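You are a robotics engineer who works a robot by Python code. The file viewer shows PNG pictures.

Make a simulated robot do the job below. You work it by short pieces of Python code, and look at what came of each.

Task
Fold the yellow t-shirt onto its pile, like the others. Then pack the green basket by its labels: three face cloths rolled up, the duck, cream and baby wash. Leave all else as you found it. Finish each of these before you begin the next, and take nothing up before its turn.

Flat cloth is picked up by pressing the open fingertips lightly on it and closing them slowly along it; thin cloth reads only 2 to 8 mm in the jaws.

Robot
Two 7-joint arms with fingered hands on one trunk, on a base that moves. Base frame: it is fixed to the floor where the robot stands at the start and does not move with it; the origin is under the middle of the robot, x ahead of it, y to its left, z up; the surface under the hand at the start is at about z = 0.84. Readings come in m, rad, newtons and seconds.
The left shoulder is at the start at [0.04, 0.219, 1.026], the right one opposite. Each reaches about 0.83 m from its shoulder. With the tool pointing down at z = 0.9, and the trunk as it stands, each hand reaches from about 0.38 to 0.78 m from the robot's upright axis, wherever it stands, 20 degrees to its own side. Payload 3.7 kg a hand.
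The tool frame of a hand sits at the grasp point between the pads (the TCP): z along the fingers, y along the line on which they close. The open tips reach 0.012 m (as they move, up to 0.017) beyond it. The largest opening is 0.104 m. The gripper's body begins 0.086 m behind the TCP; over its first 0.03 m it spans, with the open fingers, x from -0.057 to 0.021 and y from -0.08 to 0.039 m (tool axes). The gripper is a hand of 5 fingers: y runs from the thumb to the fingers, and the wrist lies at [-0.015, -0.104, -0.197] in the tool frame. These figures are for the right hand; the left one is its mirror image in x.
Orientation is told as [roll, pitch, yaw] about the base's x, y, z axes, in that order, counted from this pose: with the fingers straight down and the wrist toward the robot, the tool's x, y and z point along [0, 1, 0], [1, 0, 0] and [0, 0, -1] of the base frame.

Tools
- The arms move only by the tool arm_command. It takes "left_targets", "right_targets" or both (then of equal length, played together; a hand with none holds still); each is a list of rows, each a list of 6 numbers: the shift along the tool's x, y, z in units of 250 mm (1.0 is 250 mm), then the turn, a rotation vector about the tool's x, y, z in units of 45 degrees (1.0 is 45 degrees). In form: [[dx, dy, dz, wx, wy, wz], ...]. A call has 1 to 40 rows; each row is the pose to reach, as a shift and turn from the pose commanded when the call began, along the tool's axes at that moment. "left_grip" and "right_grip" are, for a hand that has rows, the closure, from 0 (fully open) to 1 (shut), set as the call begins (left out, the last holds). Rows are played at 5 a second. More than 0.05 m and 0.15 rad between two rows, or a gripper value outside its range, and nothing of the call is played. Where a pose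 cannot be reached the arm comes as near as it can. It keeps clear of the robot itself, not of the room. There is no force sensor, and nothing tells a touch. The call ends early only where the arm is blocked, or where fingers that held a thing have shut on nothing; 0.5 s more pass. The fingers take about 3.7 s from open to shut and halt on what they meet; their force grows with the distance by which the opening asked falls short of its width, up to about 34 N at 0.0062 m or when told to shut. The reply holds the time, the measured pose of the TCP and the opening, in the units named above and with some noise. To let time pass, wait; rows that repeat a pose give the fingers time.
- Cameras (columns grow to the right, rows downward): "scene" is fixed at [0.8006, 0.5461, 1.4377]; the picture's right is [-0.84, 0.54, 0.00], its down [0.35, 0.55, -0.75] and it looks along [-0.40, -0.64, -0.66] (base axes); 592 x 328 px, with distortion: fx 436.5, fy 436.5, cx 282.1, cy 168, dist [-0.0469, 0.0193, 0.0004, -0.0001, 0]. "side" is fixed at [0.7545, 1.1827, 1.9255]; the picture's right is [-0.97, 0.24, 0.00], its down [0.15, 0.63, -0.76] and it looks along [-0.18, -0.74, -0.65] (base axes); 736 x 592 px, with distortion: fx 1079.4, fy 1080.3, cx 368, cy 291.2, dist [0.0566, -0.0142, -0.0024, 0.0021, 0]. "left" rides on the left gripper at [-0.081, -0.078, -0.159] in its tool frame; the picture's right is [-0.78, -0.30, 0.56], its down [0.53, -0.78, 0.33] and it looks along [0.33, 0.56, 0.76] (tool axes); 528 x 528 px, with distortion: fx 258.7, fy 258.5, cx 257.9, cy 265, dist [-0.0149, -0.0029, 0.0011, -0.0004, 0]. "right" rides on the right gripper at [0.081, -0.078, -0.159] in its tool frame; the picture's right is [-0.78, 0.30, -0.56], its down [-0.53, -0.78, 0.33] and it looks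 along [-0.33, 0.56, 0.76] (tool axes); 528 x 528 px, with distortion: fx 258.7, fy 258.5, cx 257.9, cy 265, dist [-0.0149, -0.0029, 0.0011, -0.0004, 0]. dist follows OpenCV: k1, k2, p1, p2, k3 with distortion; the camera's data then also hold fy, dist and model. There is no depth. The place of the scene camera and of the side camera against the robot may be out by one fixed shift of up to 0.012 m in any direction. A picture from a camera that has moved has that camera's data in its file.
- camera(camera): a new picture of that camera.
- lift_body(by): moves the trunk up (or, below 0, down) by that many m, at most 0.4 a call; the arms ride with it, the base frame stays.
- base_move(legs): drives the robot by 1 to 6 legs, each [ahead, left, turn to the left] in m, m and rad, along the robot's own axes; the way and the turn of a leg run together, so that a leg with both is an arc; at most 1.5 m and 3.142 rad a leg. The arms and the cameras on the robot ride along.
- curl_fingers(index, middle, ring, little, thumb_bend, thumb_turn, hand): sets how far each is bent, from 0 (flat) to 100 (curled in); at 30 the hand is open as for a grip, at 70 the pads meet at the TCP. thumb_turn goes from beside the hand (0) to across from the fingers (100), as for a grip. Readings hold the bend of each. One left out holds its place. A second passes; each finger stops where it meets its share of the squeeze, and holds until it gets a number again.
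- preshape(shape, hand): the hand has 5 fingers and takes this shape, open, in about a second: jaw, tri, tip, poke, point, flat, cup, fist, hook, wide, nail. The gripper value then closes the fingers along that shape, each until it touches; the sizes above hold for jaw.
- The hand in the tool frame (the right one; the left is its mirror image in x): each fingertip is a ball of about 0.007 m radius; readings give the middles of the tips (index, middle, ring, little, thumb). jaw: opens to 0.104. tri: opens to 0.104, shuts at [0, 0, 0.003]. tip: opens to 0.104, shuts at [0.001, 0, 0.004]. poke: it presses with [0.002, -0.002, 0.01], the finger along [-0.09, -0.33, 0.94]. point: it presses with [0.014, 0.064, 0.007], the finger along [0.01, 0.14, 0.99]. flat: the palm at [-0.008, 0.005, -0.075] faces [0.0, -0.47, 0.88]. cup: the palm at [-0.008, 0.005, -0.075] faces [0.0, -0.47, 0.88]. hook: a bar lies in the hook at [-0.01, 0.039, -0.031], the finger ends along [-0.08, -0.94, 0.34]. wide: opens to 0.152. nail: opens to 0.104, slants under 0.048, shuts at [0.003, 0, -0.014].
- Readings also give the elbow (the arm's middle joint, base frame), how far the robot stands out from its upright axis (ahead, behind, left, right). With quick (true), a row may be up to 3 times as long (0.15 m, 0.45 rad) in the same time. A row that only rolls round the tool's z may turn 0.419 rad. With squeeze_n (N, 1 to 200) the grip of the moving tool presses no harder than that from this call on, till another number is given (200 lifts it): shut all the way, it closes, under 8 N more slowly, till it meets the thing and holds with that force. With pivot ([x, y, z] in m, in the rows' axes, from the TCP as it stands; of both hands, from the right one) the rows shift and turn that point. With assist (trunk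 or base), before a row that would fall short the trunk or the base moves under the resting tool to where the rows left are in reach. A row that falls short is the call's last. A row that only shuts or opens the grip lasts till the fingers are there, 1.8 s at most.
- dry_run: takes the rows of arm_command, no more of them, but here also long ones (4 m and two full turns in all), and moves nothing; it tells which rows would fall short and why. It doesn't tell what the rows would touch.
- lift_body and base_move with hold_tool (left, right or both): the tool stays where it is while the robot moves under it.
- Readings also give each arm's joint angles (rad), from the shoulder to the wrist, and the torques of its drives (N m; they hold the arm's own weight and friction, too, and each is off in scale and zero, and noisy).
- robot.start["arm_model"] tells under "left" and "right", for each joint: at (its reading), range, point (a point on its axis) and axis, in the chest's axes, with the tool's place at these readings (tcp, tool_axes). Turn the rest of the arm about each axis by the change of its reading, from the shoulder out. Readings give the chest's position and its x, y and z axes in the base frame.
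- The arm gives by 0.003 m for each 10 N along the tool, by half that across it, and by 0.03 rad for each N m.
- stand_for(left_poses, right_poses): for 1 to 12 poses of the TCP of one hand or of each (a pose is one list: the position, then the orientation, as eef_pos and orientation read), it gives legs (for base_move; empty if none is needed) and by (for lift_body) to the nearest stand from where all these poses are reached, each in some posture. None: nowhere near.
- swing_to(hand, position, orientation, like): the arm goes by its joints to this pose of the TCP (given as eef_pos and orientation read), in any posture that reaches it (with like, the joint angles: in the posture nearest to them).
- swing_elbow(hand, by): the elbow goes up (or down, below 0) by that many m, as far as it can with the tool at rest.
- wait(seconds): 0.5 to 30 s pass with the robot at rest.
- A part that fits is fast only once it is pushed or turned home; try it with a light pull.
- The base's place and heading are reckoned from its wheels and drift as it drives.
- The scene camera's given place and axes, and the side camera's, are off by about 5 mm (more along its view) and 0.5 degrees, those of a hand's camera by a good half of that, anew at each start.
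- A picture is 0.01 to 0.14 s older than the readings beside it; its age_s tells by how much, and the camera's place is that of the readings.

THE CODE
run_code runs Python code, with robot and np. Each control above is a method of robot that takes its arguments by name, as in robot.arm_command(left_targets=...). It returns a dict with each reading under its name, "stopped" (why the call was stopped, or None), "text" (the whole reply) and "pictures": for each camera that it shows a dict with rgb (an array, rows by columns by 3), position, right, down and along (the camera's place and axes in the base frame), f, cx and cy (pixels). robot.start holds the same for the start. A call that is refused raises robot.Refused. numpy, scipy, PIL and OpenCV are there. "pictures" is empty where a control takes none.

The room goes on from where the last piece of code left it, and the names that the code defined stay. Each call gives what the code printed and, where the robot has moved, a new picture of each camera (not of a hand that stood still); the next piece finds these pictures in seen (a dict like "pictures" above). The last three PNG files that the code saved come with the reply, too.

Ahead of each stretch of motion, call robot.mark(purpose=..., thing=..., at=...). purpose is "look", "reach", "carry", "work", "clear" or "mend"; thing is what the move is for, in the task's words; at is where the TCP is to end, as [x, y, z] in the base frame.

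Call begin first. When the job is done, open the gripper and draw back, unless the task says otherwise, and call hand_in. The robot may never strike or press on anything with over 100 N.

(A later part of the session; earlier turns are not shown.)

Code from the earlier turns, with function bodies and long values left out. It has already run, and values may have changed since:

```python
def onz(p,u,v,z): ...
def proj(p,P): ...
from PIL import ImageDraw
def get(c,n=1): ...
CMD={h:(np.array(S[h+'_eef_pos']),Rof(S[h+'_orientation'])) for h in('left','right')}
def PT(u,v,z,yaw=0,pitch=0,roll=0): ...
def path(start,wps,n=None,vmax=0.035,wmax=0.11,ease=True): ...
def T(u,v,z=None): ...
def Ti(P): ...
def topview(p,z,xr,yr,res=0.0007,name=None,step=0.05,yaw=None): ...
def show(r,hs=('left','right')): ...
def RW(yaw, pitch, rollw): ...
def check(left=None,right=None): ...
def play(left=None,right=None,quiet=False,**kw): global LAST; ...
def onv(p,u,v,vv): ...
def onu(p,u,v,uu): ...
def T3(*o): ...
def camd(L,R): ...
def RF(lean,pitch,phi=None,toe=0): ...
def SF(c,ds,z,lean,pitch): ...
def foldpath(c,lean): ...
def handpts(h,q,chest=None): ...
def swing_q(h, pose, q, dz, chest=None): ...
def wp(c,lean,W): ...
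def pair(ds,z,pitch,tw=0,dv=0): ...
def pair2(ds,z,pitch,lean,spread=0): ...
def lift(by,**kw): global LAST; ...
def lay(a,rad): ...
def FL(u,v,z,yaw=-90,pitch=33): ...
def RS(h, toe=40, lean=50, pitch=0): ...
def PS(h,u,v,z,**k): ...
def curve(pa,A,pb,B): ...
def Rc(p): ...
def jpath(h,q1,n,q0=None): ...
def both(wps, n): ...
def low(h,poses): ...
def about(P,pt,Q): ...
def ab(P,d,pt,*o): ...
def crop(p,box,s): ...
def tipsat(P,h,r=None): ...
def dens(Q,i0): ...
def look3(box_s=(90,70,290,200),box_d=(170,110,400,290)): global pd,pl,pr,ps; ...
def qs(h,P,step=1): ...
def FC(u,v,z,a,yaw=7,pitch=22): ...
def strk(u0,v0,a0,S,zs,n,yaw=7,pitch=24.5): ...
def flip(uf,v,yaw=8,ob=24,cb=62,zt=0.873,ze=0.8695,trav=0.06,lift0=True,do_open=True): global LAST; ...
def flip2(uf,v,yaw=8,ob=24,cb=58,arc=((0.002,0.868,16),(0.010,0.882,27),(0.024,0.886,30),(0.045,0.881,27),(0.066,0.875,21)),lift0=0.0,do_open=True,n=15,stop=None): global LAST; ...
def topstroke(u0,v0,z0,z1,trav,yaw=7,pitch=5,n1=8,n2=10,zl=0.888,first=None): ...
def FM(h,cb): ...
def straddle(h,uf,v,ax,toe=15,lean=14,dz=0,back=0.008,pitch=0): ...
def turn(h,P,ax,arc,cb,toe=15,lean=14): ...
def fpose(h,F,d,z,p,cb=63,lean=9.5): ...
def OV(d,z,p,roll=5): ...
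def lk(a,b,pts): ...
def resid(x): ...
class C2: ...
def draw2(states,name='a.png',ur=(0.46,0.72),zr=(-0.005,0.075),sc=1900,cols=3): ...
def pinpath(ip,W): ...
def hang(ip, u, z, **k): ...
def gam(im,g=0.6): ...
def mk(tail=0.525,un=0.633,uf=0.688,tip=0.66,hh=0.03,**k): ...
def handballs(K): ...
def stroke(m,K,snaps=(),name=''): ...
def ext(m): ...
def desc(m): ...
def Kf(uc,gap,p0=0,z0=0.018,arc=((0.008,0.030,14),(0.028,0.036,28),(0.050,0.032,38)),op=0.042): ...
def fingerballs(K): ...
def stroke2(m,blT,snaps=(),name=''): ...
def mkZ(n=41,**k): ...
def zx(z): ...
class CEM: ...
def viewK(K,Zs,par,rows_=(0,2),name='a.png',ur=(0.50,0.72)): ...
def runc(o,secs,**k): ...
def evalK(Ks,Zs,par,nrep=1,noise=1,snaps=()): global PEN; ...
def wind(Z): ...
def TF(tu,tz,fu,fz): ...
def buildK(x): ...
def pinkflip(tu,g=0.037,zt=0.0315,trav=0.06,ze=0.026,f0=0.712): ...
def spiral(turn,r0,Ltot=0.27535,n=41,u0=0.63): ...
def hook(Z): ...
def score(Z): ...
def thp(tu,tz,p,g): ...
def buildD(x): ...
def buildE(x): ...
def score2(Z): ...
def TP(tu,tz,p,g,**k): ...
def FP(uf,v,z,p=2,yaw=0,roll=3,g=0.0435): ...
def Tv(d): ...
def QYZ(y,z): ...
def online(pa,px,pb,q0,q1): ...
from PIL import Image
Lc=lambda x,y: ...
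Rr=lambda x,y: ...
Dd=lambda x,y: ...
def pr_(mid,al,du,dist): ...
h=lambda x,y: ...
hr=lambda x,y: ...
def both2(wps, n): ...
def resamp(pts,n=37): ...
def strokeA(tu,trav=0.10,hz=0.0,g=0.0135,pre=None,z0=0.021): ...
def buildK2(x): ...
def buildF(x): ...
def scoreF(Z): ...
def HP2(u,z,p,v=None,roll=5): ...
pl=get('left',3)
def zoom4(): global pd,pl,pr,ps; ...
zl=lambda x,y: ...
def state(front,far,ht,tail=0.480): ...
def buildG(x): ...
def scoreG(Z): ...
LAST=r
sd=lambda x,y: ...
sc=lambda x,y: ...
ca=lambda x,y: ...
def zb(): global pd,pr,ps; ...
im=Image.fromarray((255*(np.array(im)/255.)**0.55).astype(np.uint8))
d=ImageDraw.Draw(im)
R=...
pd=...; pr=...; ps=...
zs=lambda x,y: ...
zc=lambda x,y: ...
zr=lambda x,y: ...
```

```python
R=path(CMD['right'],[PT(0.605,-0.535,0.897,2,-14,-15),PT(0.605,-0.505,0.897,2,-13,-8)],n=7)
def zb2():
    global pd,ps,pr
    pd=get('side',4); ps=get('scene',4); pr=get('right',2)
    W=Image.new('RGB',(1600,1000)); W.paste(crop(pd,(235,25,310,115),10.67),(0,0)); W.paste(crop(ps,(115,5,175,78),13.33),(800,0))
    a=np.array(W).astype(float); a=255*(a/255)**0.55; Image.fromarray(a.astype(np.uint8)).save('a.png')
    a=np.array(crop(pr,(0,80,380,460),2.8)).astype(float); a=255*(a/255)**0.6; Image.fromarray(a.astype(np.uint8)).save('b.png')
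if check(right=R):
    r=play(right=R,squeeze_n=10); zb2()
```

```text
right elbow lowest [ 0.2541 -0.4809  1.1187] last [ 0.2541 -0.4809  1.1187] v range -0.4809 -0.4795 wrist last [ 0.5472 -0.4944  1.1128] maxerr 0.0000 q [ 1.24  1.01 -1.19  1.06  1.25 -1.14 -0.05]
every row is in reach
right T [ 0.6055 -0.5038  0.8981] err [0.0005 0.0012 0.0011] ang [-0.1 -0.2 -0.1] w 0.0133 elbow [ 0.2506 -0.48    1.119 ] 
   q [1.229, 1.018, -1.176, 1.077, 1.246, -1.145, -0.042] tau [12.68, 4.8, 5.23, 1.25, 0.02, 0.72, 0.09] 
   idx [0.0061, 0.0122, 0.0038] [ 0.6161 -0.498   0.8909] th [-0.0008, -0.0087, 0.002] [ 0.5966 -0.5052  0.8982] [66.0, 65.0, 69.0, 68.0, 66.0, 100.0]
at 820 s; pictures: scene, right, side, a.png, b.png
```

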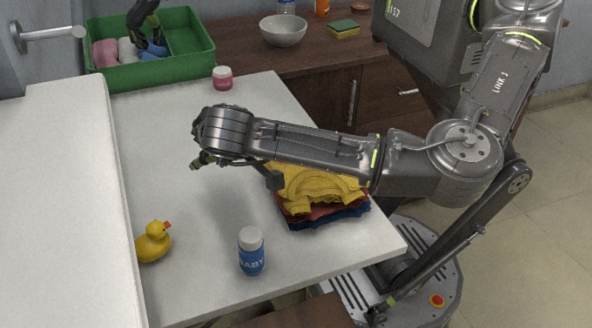

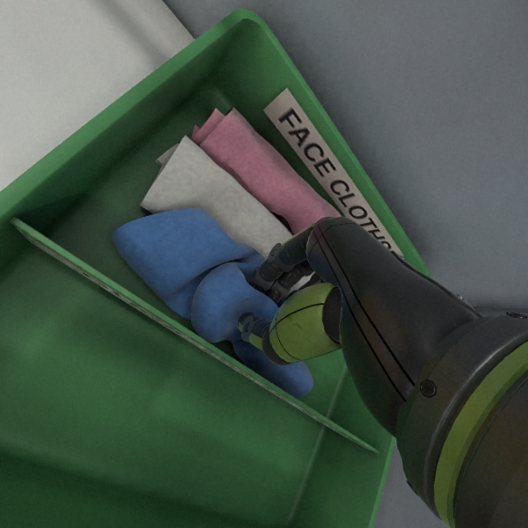

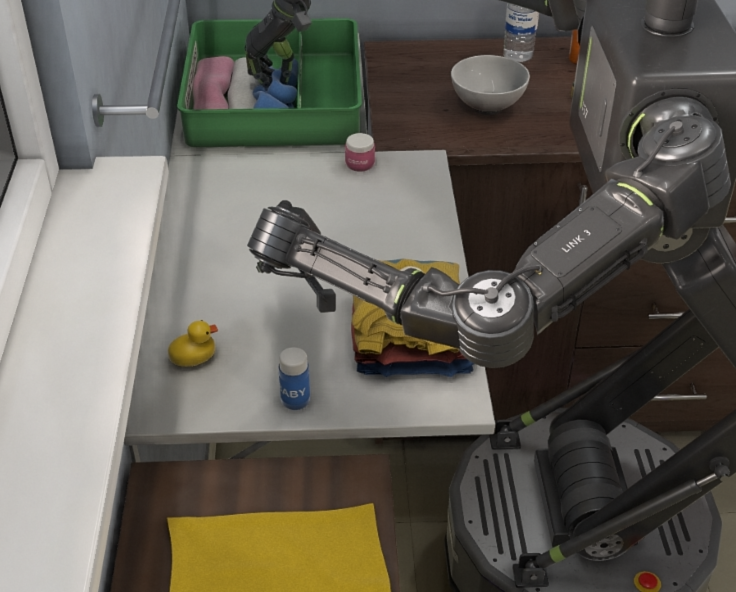

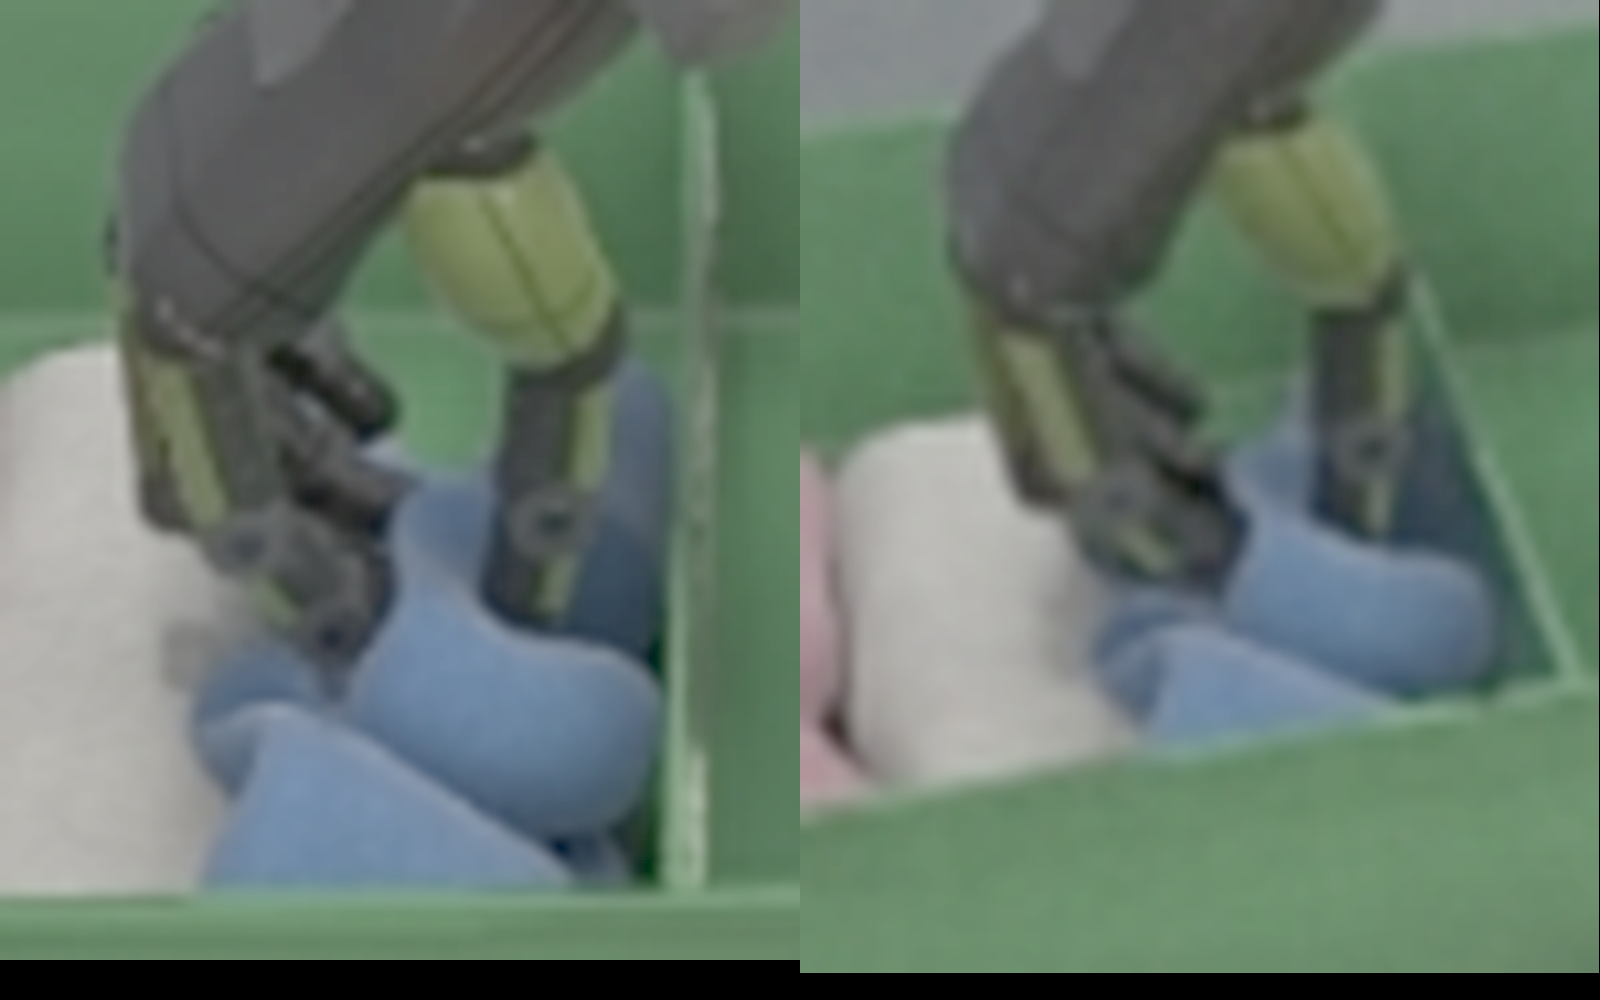

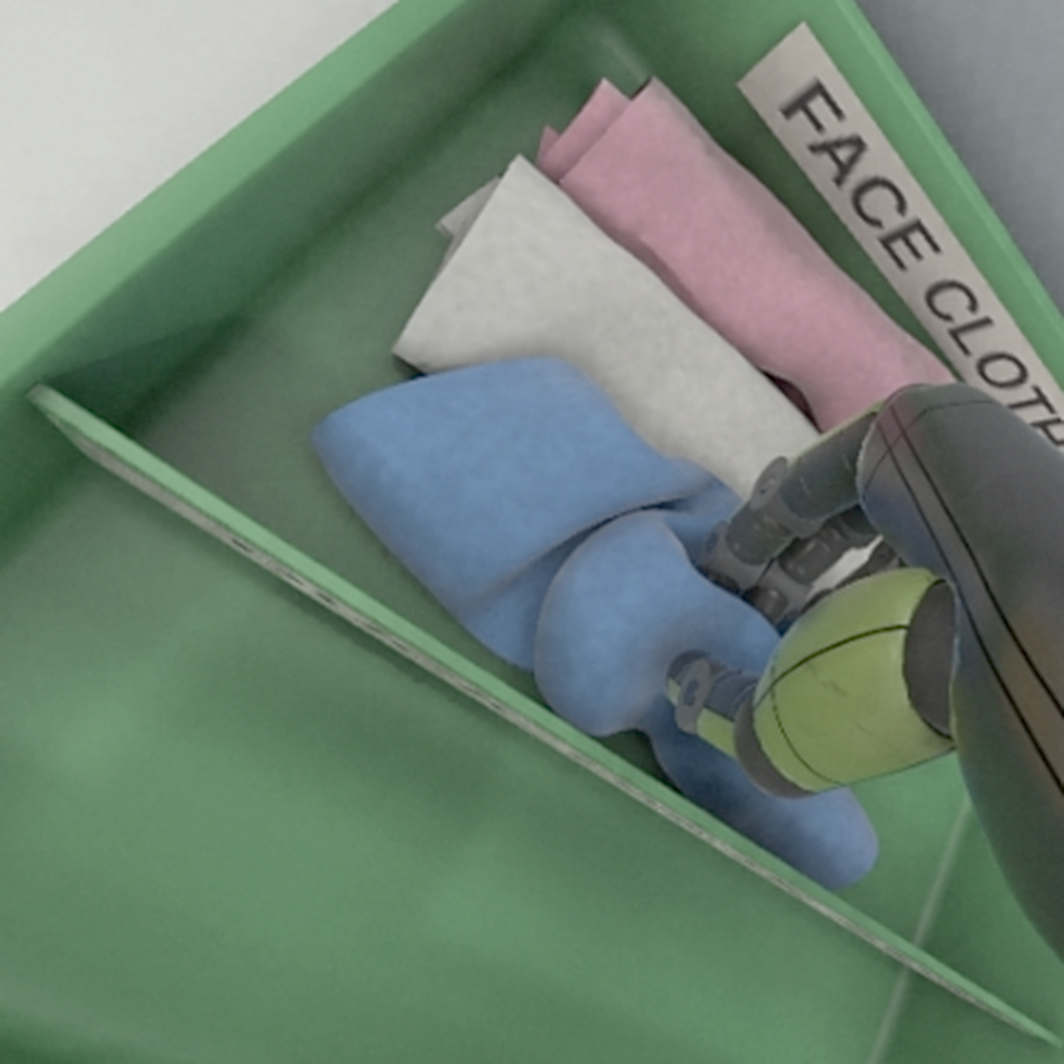

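```python
robot.mark(purpose='mend',thing='blue face cloth',at=list(T(0.57,-0.16,0.87)))
R=path(CMD['right'],[PT(0.607,-0.515,0.955,3,-10,-10),PT(0.607,-0.505,1.03,4,-6,-4),PT(0.60,-0.46,1.085,5,-3,2),PT(0.575,-0.30,1.085,5,0,5),PT(0.545,-0.17,1.03,5,0,5)],n=22)
if check(right=R):
    r=play(right=R,squeeze_n=10)
    look3((110,0,310,130),(200,40,430,220))
```

```text
right elbow lowest [ 0.2514 -0.484   1.1237] last [ 0.2967 -0.4501  1.1394] v range -0.4984 -0.4501 wrist last [ 0.4437 -0.2111  1.2251] maxerr 0.0000 q [ 1.39  0.86 -1.16  1.97  1.07 -1.44  0.99]
every row is in reach
right T [ 0.5451 -0.1683  1.0299] err [ 0.0001  0.0017 -0.0001] ang [ 0.2  0.1 -0.2] w 0.0111 elbow [ 0.2937 -0.449   1.1431] 
   q [1.386, 0.864, -1.162, 1.977, 1.07, -1.433, 0.997] tau [12.24, 1.8, 6.14, 0.48, -0.6, 0.71, 0.03] 
   idx [0.0055, 0.0141, 0.0038] [ 0.5587 -0.1613  1.0266] th [0.0012, -0.0082, 0.002] [ 0.5369 -0.1676  1.028 ] [64.0, 65.0, 69.0, 69.0, 67.0, 100.0]
at 828 s; pictures: scene, right, side, h.png, s.png
```

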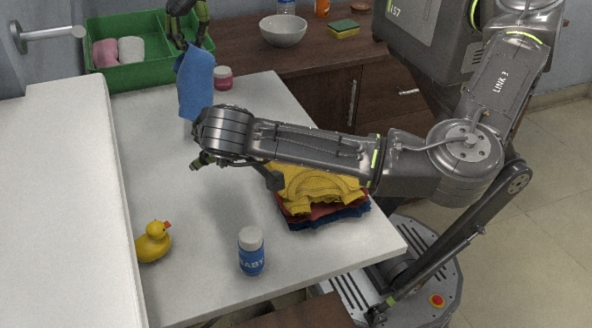

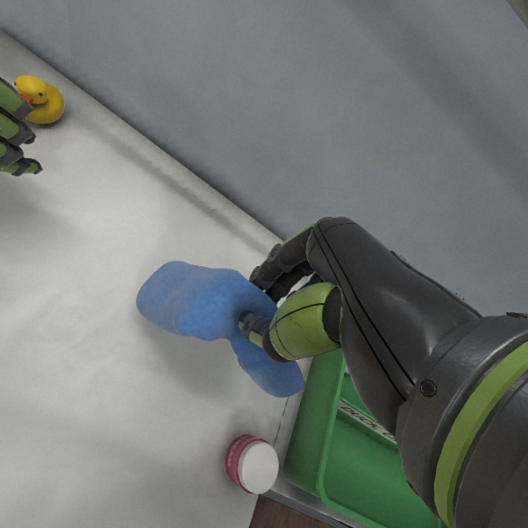

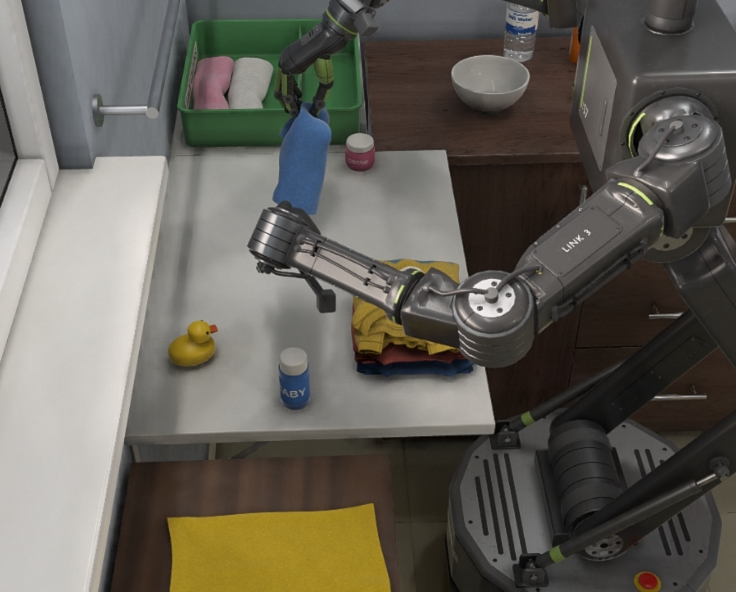

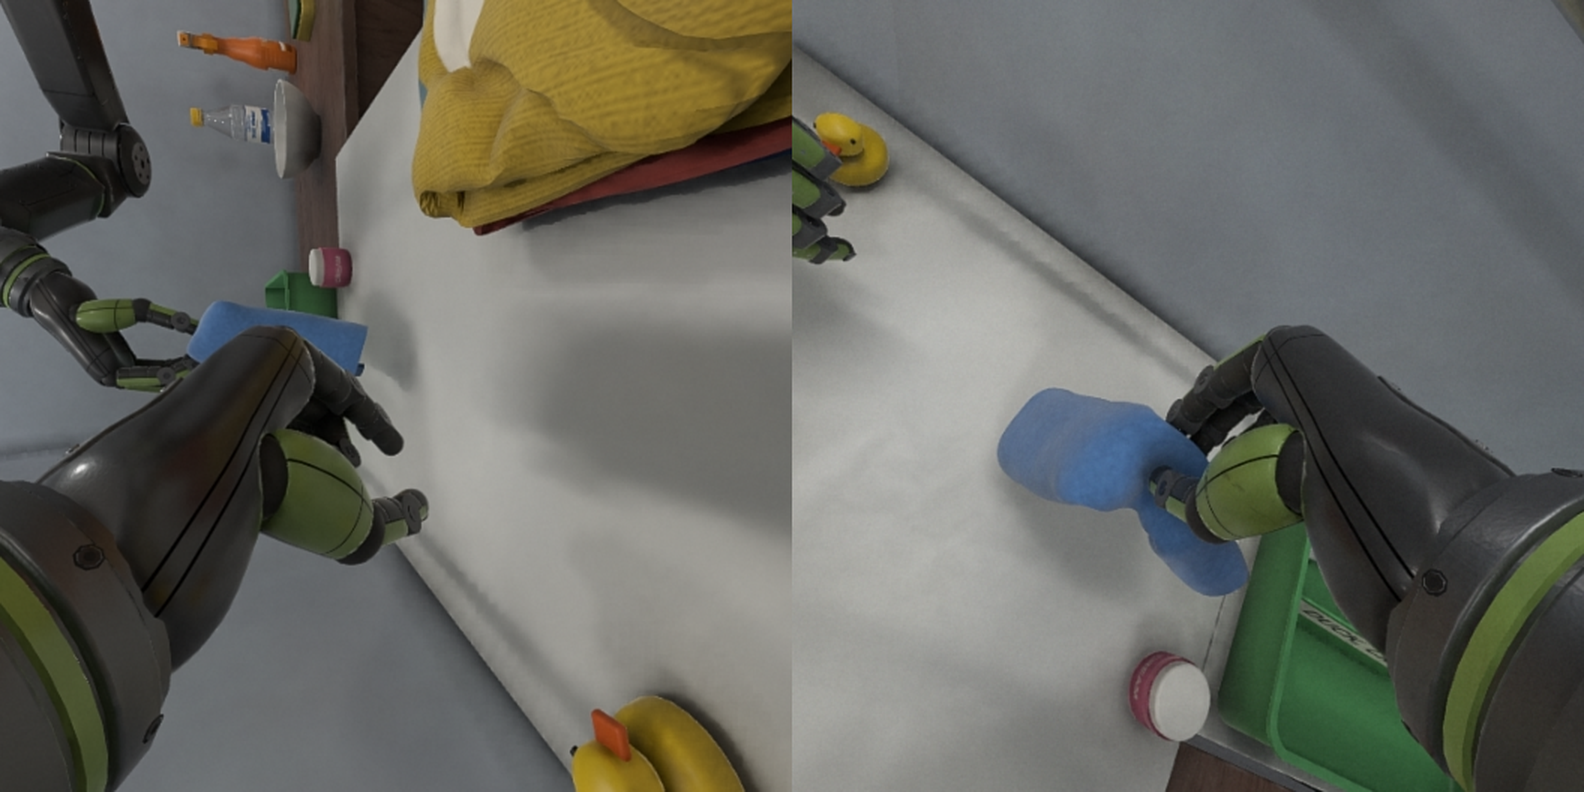

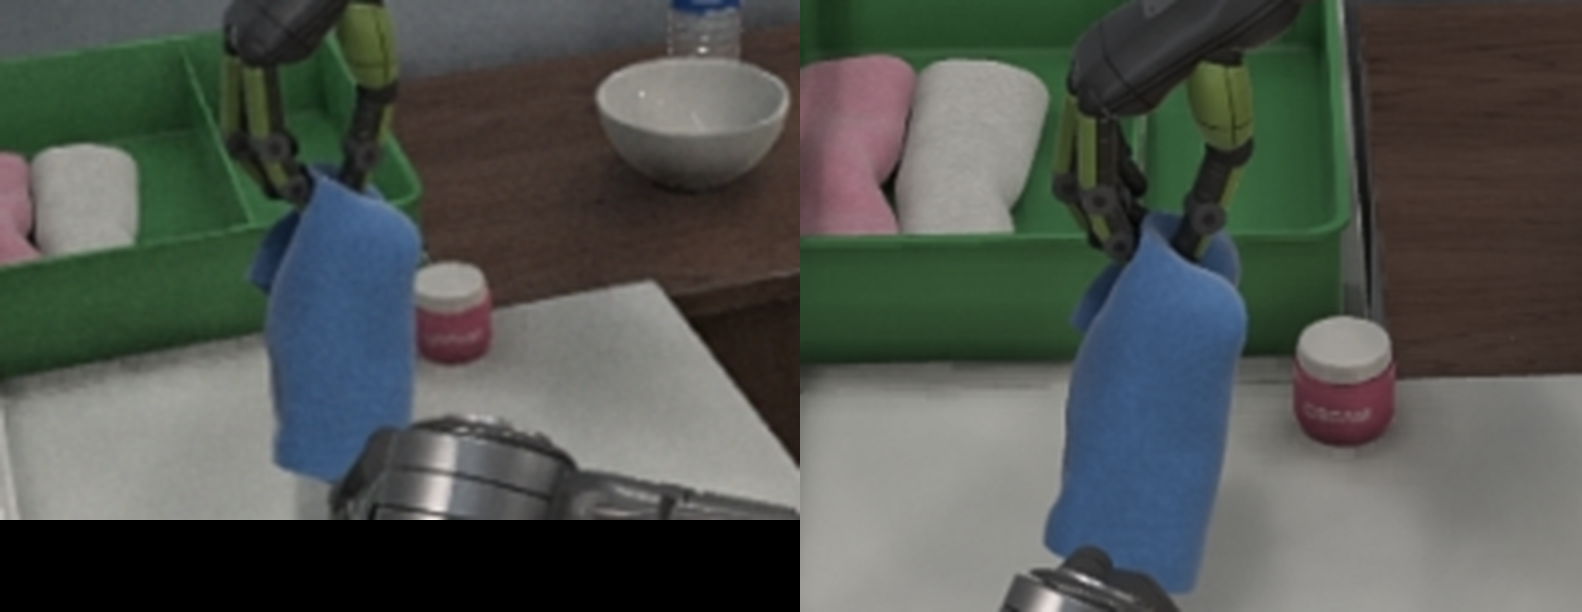

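```python
sd=lambda x,y:(200+(x-800)/3.4,40+y/3.4); sc=lambda x,y:(110+x/4,y/4)
print(T3((pd,*sd(1195,590)),(pl,*h(366,326))),T3((pd,*sd(1045,545)),(ps,*sc(275,462))))
R=path(CMD['right'],[PT(0.562,-0.085,1.022,4,-3,3),PT(0.574,-0.092,0.992,4,-6,0),PT(0.586,-0.155,0.958,3,-9,-5),PT(0.594,-0.222,0.928,3,-12,-10)],n=16)
if check(right=R):
    print(camd([CMD['left']]*len(R),R).min())
    r=play(right=R,squeeze_n=10)
    look3((110,40,310,170),(190,90,420,270))
```

```text
(array([ 0.5356, -0.0851,  0.8914]), [0.0011, 0.0011]) (array([ 0.6066, -0.0971,  0.9116]), [0.0008, 0.0008])
right elbow lowest [ 0.3252 -0.4134  1.1243] last [ 0.3252 -0.4134  1.1243] v range -0.4333 -0.3665 wrist last [ 0.5318 -0.2057  1.1422] maxerr 0.0000 q [ 1.36  0.71 -1.36  1.59  0.99 -1.44  0.74]
every row is in reach
0.3
right T [ 0.5949 -0.2207  0.9279] err [ 0.0009  0.0013 -0.0001] ang [-0.3 -0.  -0.3] w 0.0111 elbow [ 0.324  -0.4115  1.125 ] 
   q [1.363, 0.714, -1.363, 1.597, 0.99, -1.447, 0.75] tau [14.66, 1.65, 5.85, 0.87, -0.61, 0.37, 0.09] 
   idx [0.0056, 0.0131, 0.0036] [ 0.6065 -0.2153  0.9207] th [0.0002, -0.0095, 0.0022] [ 0.5851 -0.2214  0.9277] [65.0, 65.0, 69.0, 69.0, 67.0, 100.0]
at 834 s; pictures: scene, right, side, h.png, s.png
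```

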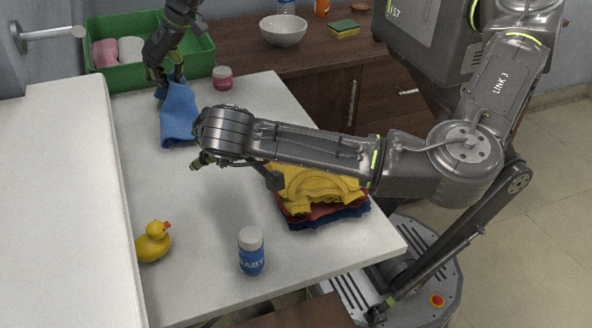

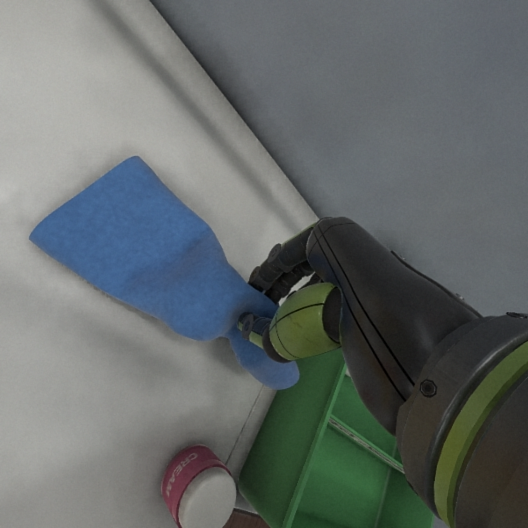

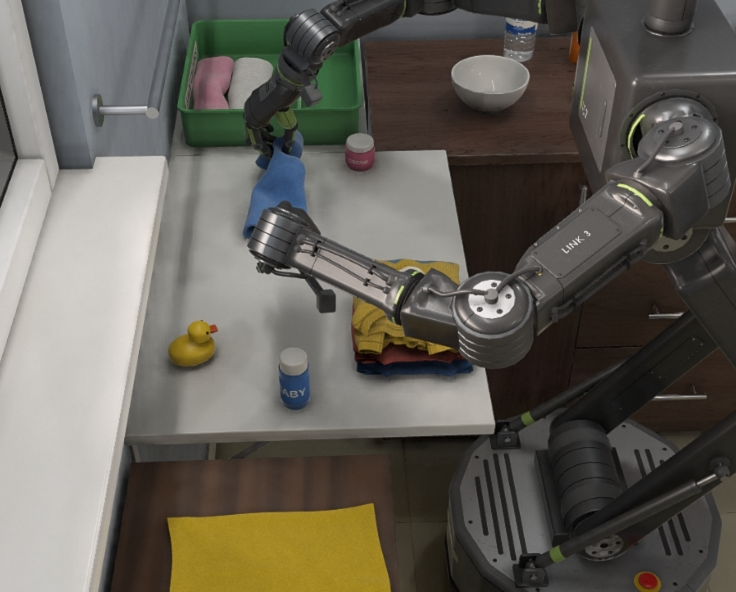

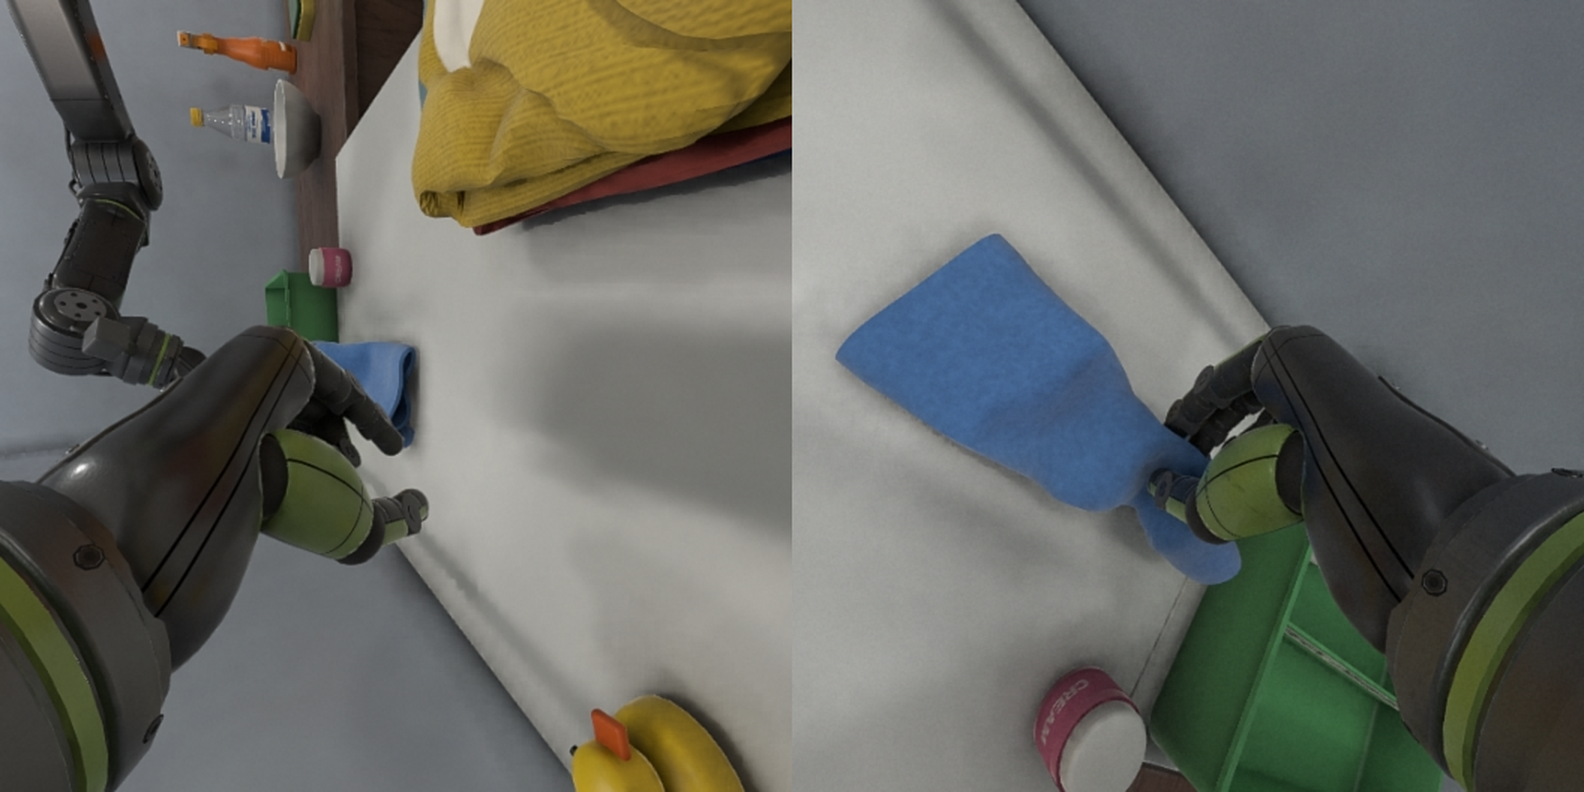

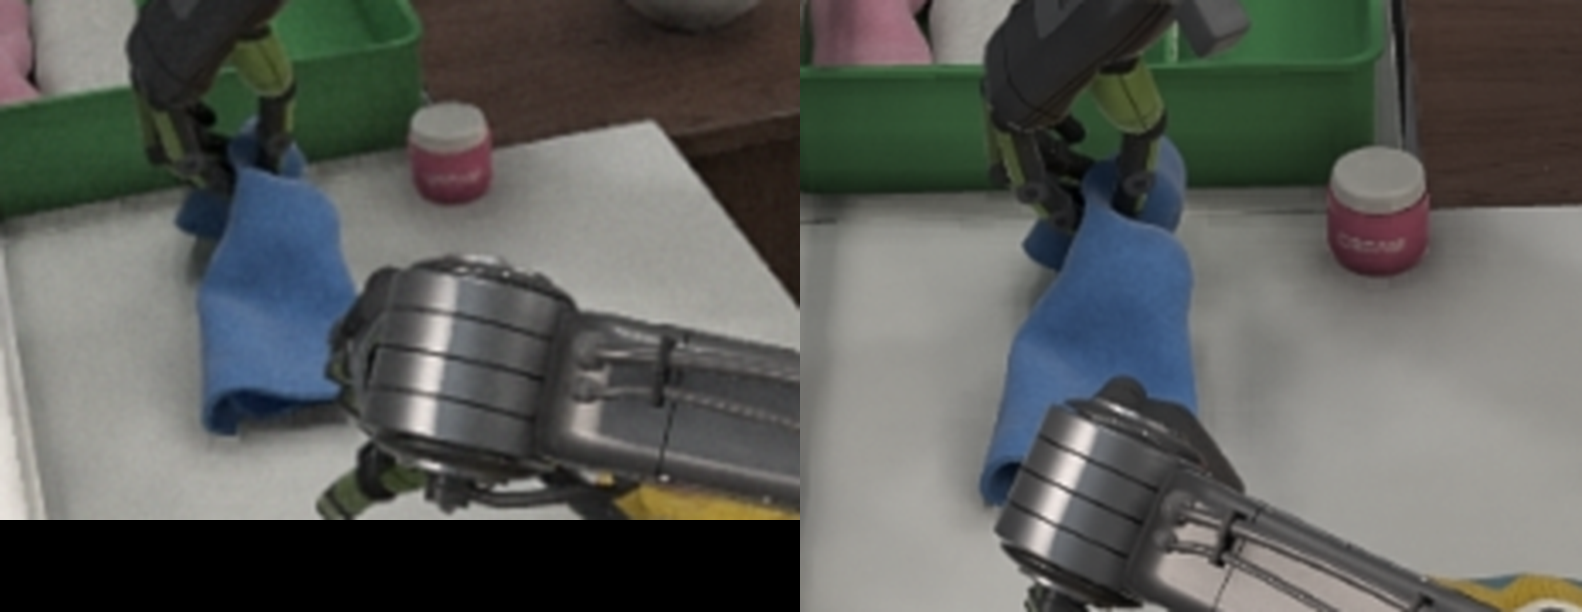

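```python
R=path(CMD['right'],[PT(0.596,-0.215,0.908,3,-14,-10),PT(0.597,-0.19,0.89,3,-14,-6),PT(0.598,-0.17,0.878,3,-14,0)],n=8)
r=play(right=R,squeeze_n=10)
R=[CMD['right']]*3+path(CMD['right'],[PT(0.603,-0.17,0.90,3,-12,0),PT(0.60,-0.17,0.95,3,-6,3)],n=7)
r=play(right=R,right_grip=0.55,squeeze_n=10)
look3((110,40,310,170),(190,90,420,270))
topview(pr,0.858,(0.50,0.72),(-0.33,0.04),res=0.0004,name='t.png')
```

```text
right T [ 0.5983 -0.1685  0.8782] err [0.0003 0.0015 0.0002] ang [ 0.   0.2 -0.1] w 0.0111 elbow [ 0.3318 -0.3895  1.093 ] 
   q [1.248, 0.627, -1.321, 1.496, 1.019, -1.323, 0.815] tau [14.3, 1.08, 5.49, 1.11, -0.08, 0.57, 0.1] 
   idx [0.0056, 0.0131, 0.0036] [ 0.6098 -0.1624  0.8715] th [0.0002, -0.0095, 0.0022] [ 0.5886 -0.1688  0.8784] [65.0, 65.0, 70.0, 69.0, 67.0, 100.0]
right T [ 0.6005 -0.1682  0.9497] err [ 0.0005  0.0018 -0.0003] ang [-0.1 -0.2 -0.1] w 0.0474 elbow [ 0.3203 -0.4146  1.117 ] 
   q [1.321, 0.721, -1.267, 1.669, 1.009, -1.33, 0.895] tau [13.98, 1.78, 6.05, 0.63, -0.41, 0.56, 0.08] 
   idx [0.0062, 0.0301, 0.0041] [ 0.6297 -0.1603  0.9429] th [-0.0001, -0.0316, 0.003] [ 0.5688 -0.1698  0.9499] [52.0, 52.0, 52.0, 52.0, 51.0, 100.0]
at 839 s; pictures: scene, right, side, h.png, s.png, t.png
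```

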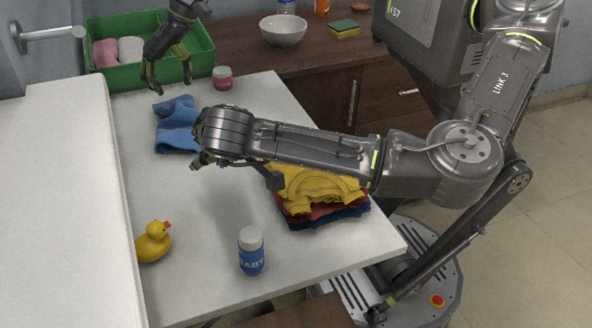

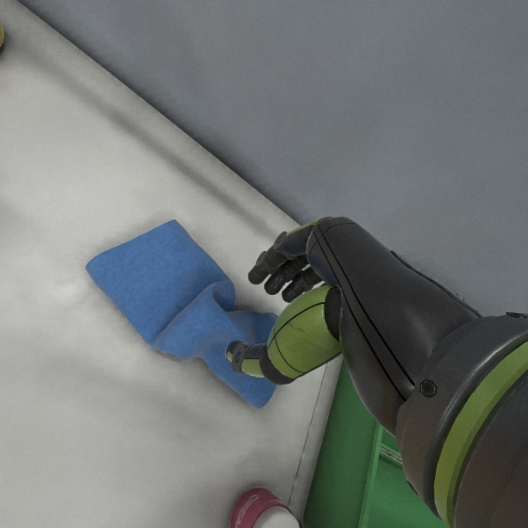

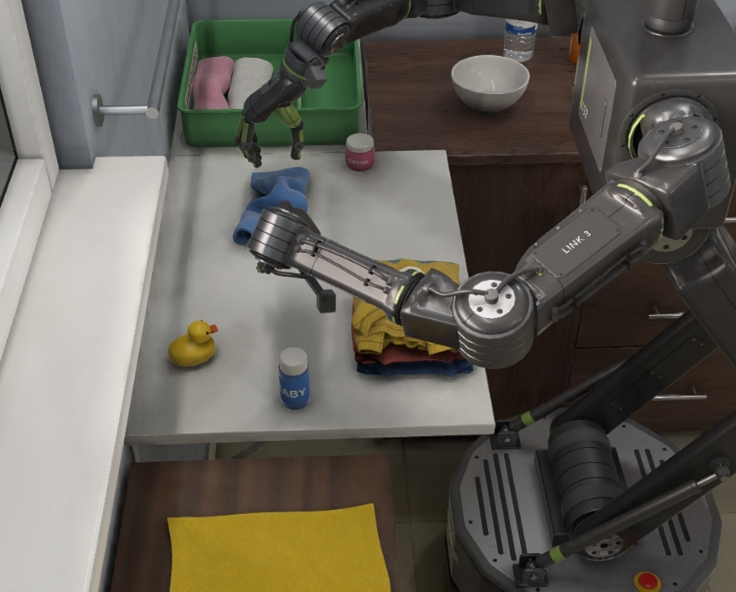

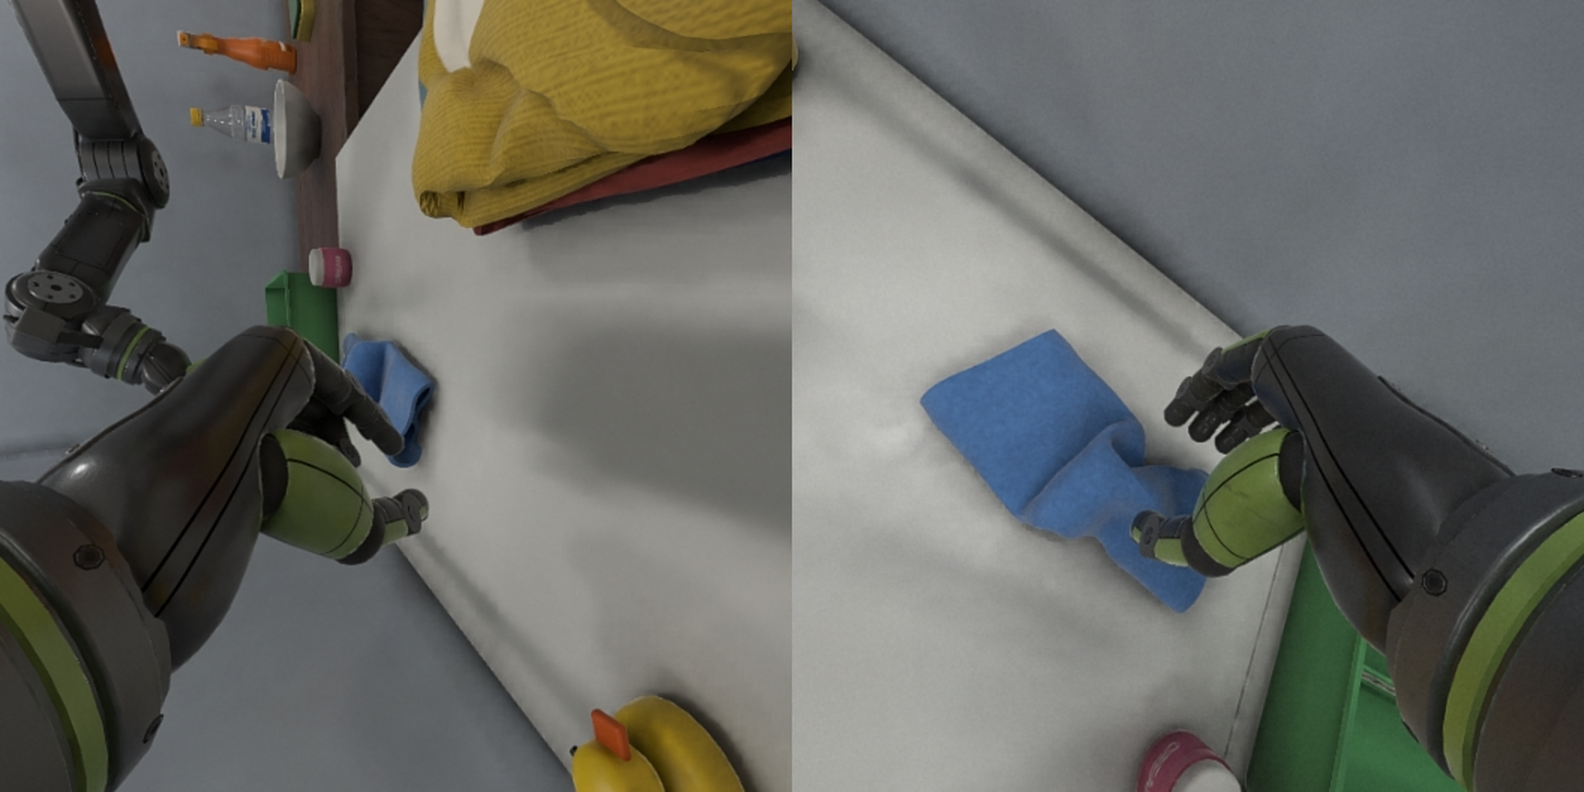

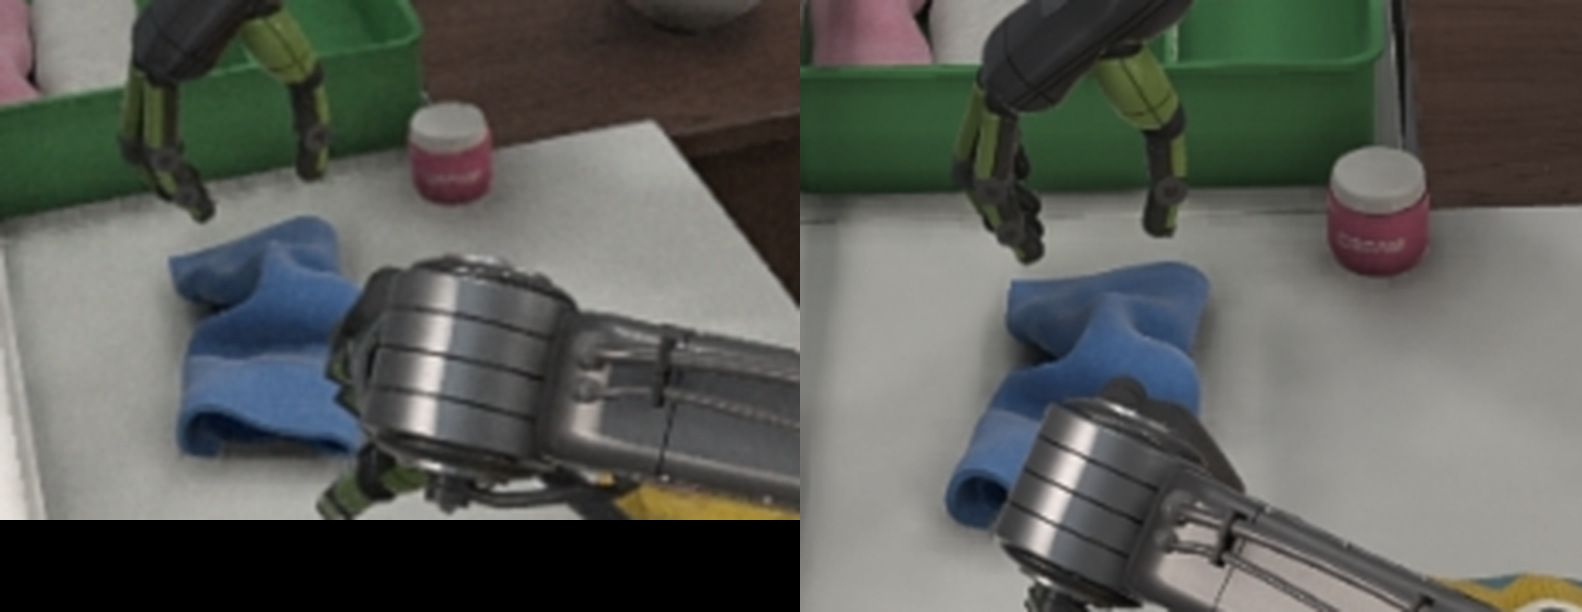

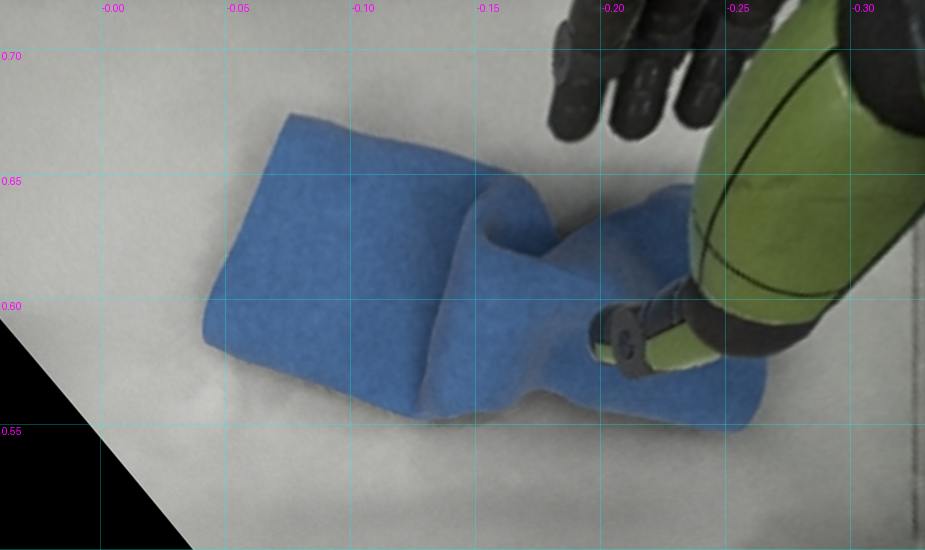

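```python
import inspect
look3((110,60,310,190),(190,110,420,290))
a=topview(ps,0.85,(0.42,0.80),(-0.36,0.10),res=0.0007); b=topview(pd,0.85,(0.42,0.80),(-0.36,0.10),res=0.0007)
W=Image.new('RGB',(a.width*2,a.height)); W.paste(a,(0,0)); W.paste(b,(a.width,0)); W.save('t.png')
show(LAST)
```

```text
left T [0.5997 0.0818 0.935 ] err [-0.0003  0.0018  0.    ] ang [-0.1  0.1 -0.2] w 0.0185 elbow [0.3258 0.3941 1.088 ] 
   q [1.222, 0.642, -1.236, 1.325, 2.072, -1.103, -2.079] tau [10.12, 1.38, 7.72, 2.14, 1.19, 0.35, -0.24] 
   idx [-0.0004, 0.0173, 0.0035] [0.5901 0.0673 0.9321] th [0.0, -0.0192, 0.0028] [0.6135 0.0952 0.9328] [61.0, 93.0, 95.0, 96.0, 62.0, 100.0]
right T [ 0.6005 -0.1682  0.9497] err [ 0.0005  0.0018 -0.0003] ang [-0.1 -0.2 -0.1] w 0.0474 elbow [ 0.3203 -0.4146  1.117 ] 
   q [1.321, 0.721, -1.267, 1.669, 1.009, -1.33, 0.895] tau [13.98, 1.78, 6.05, 0.63, -0.41, 0.56, 0.08] 
   idx [0.0062, 0.0301, 0.0041] [ 0.6297 -0.1603  0.9429] th [-0.0001, -0.0316, 0.003] [ 0.5688 -0.1698  0.9499] [52.0, 52.0, 52.0, 52.0, 51.0, 100.0]
at 839 s; pictures: h.png, s.png, t.png
```

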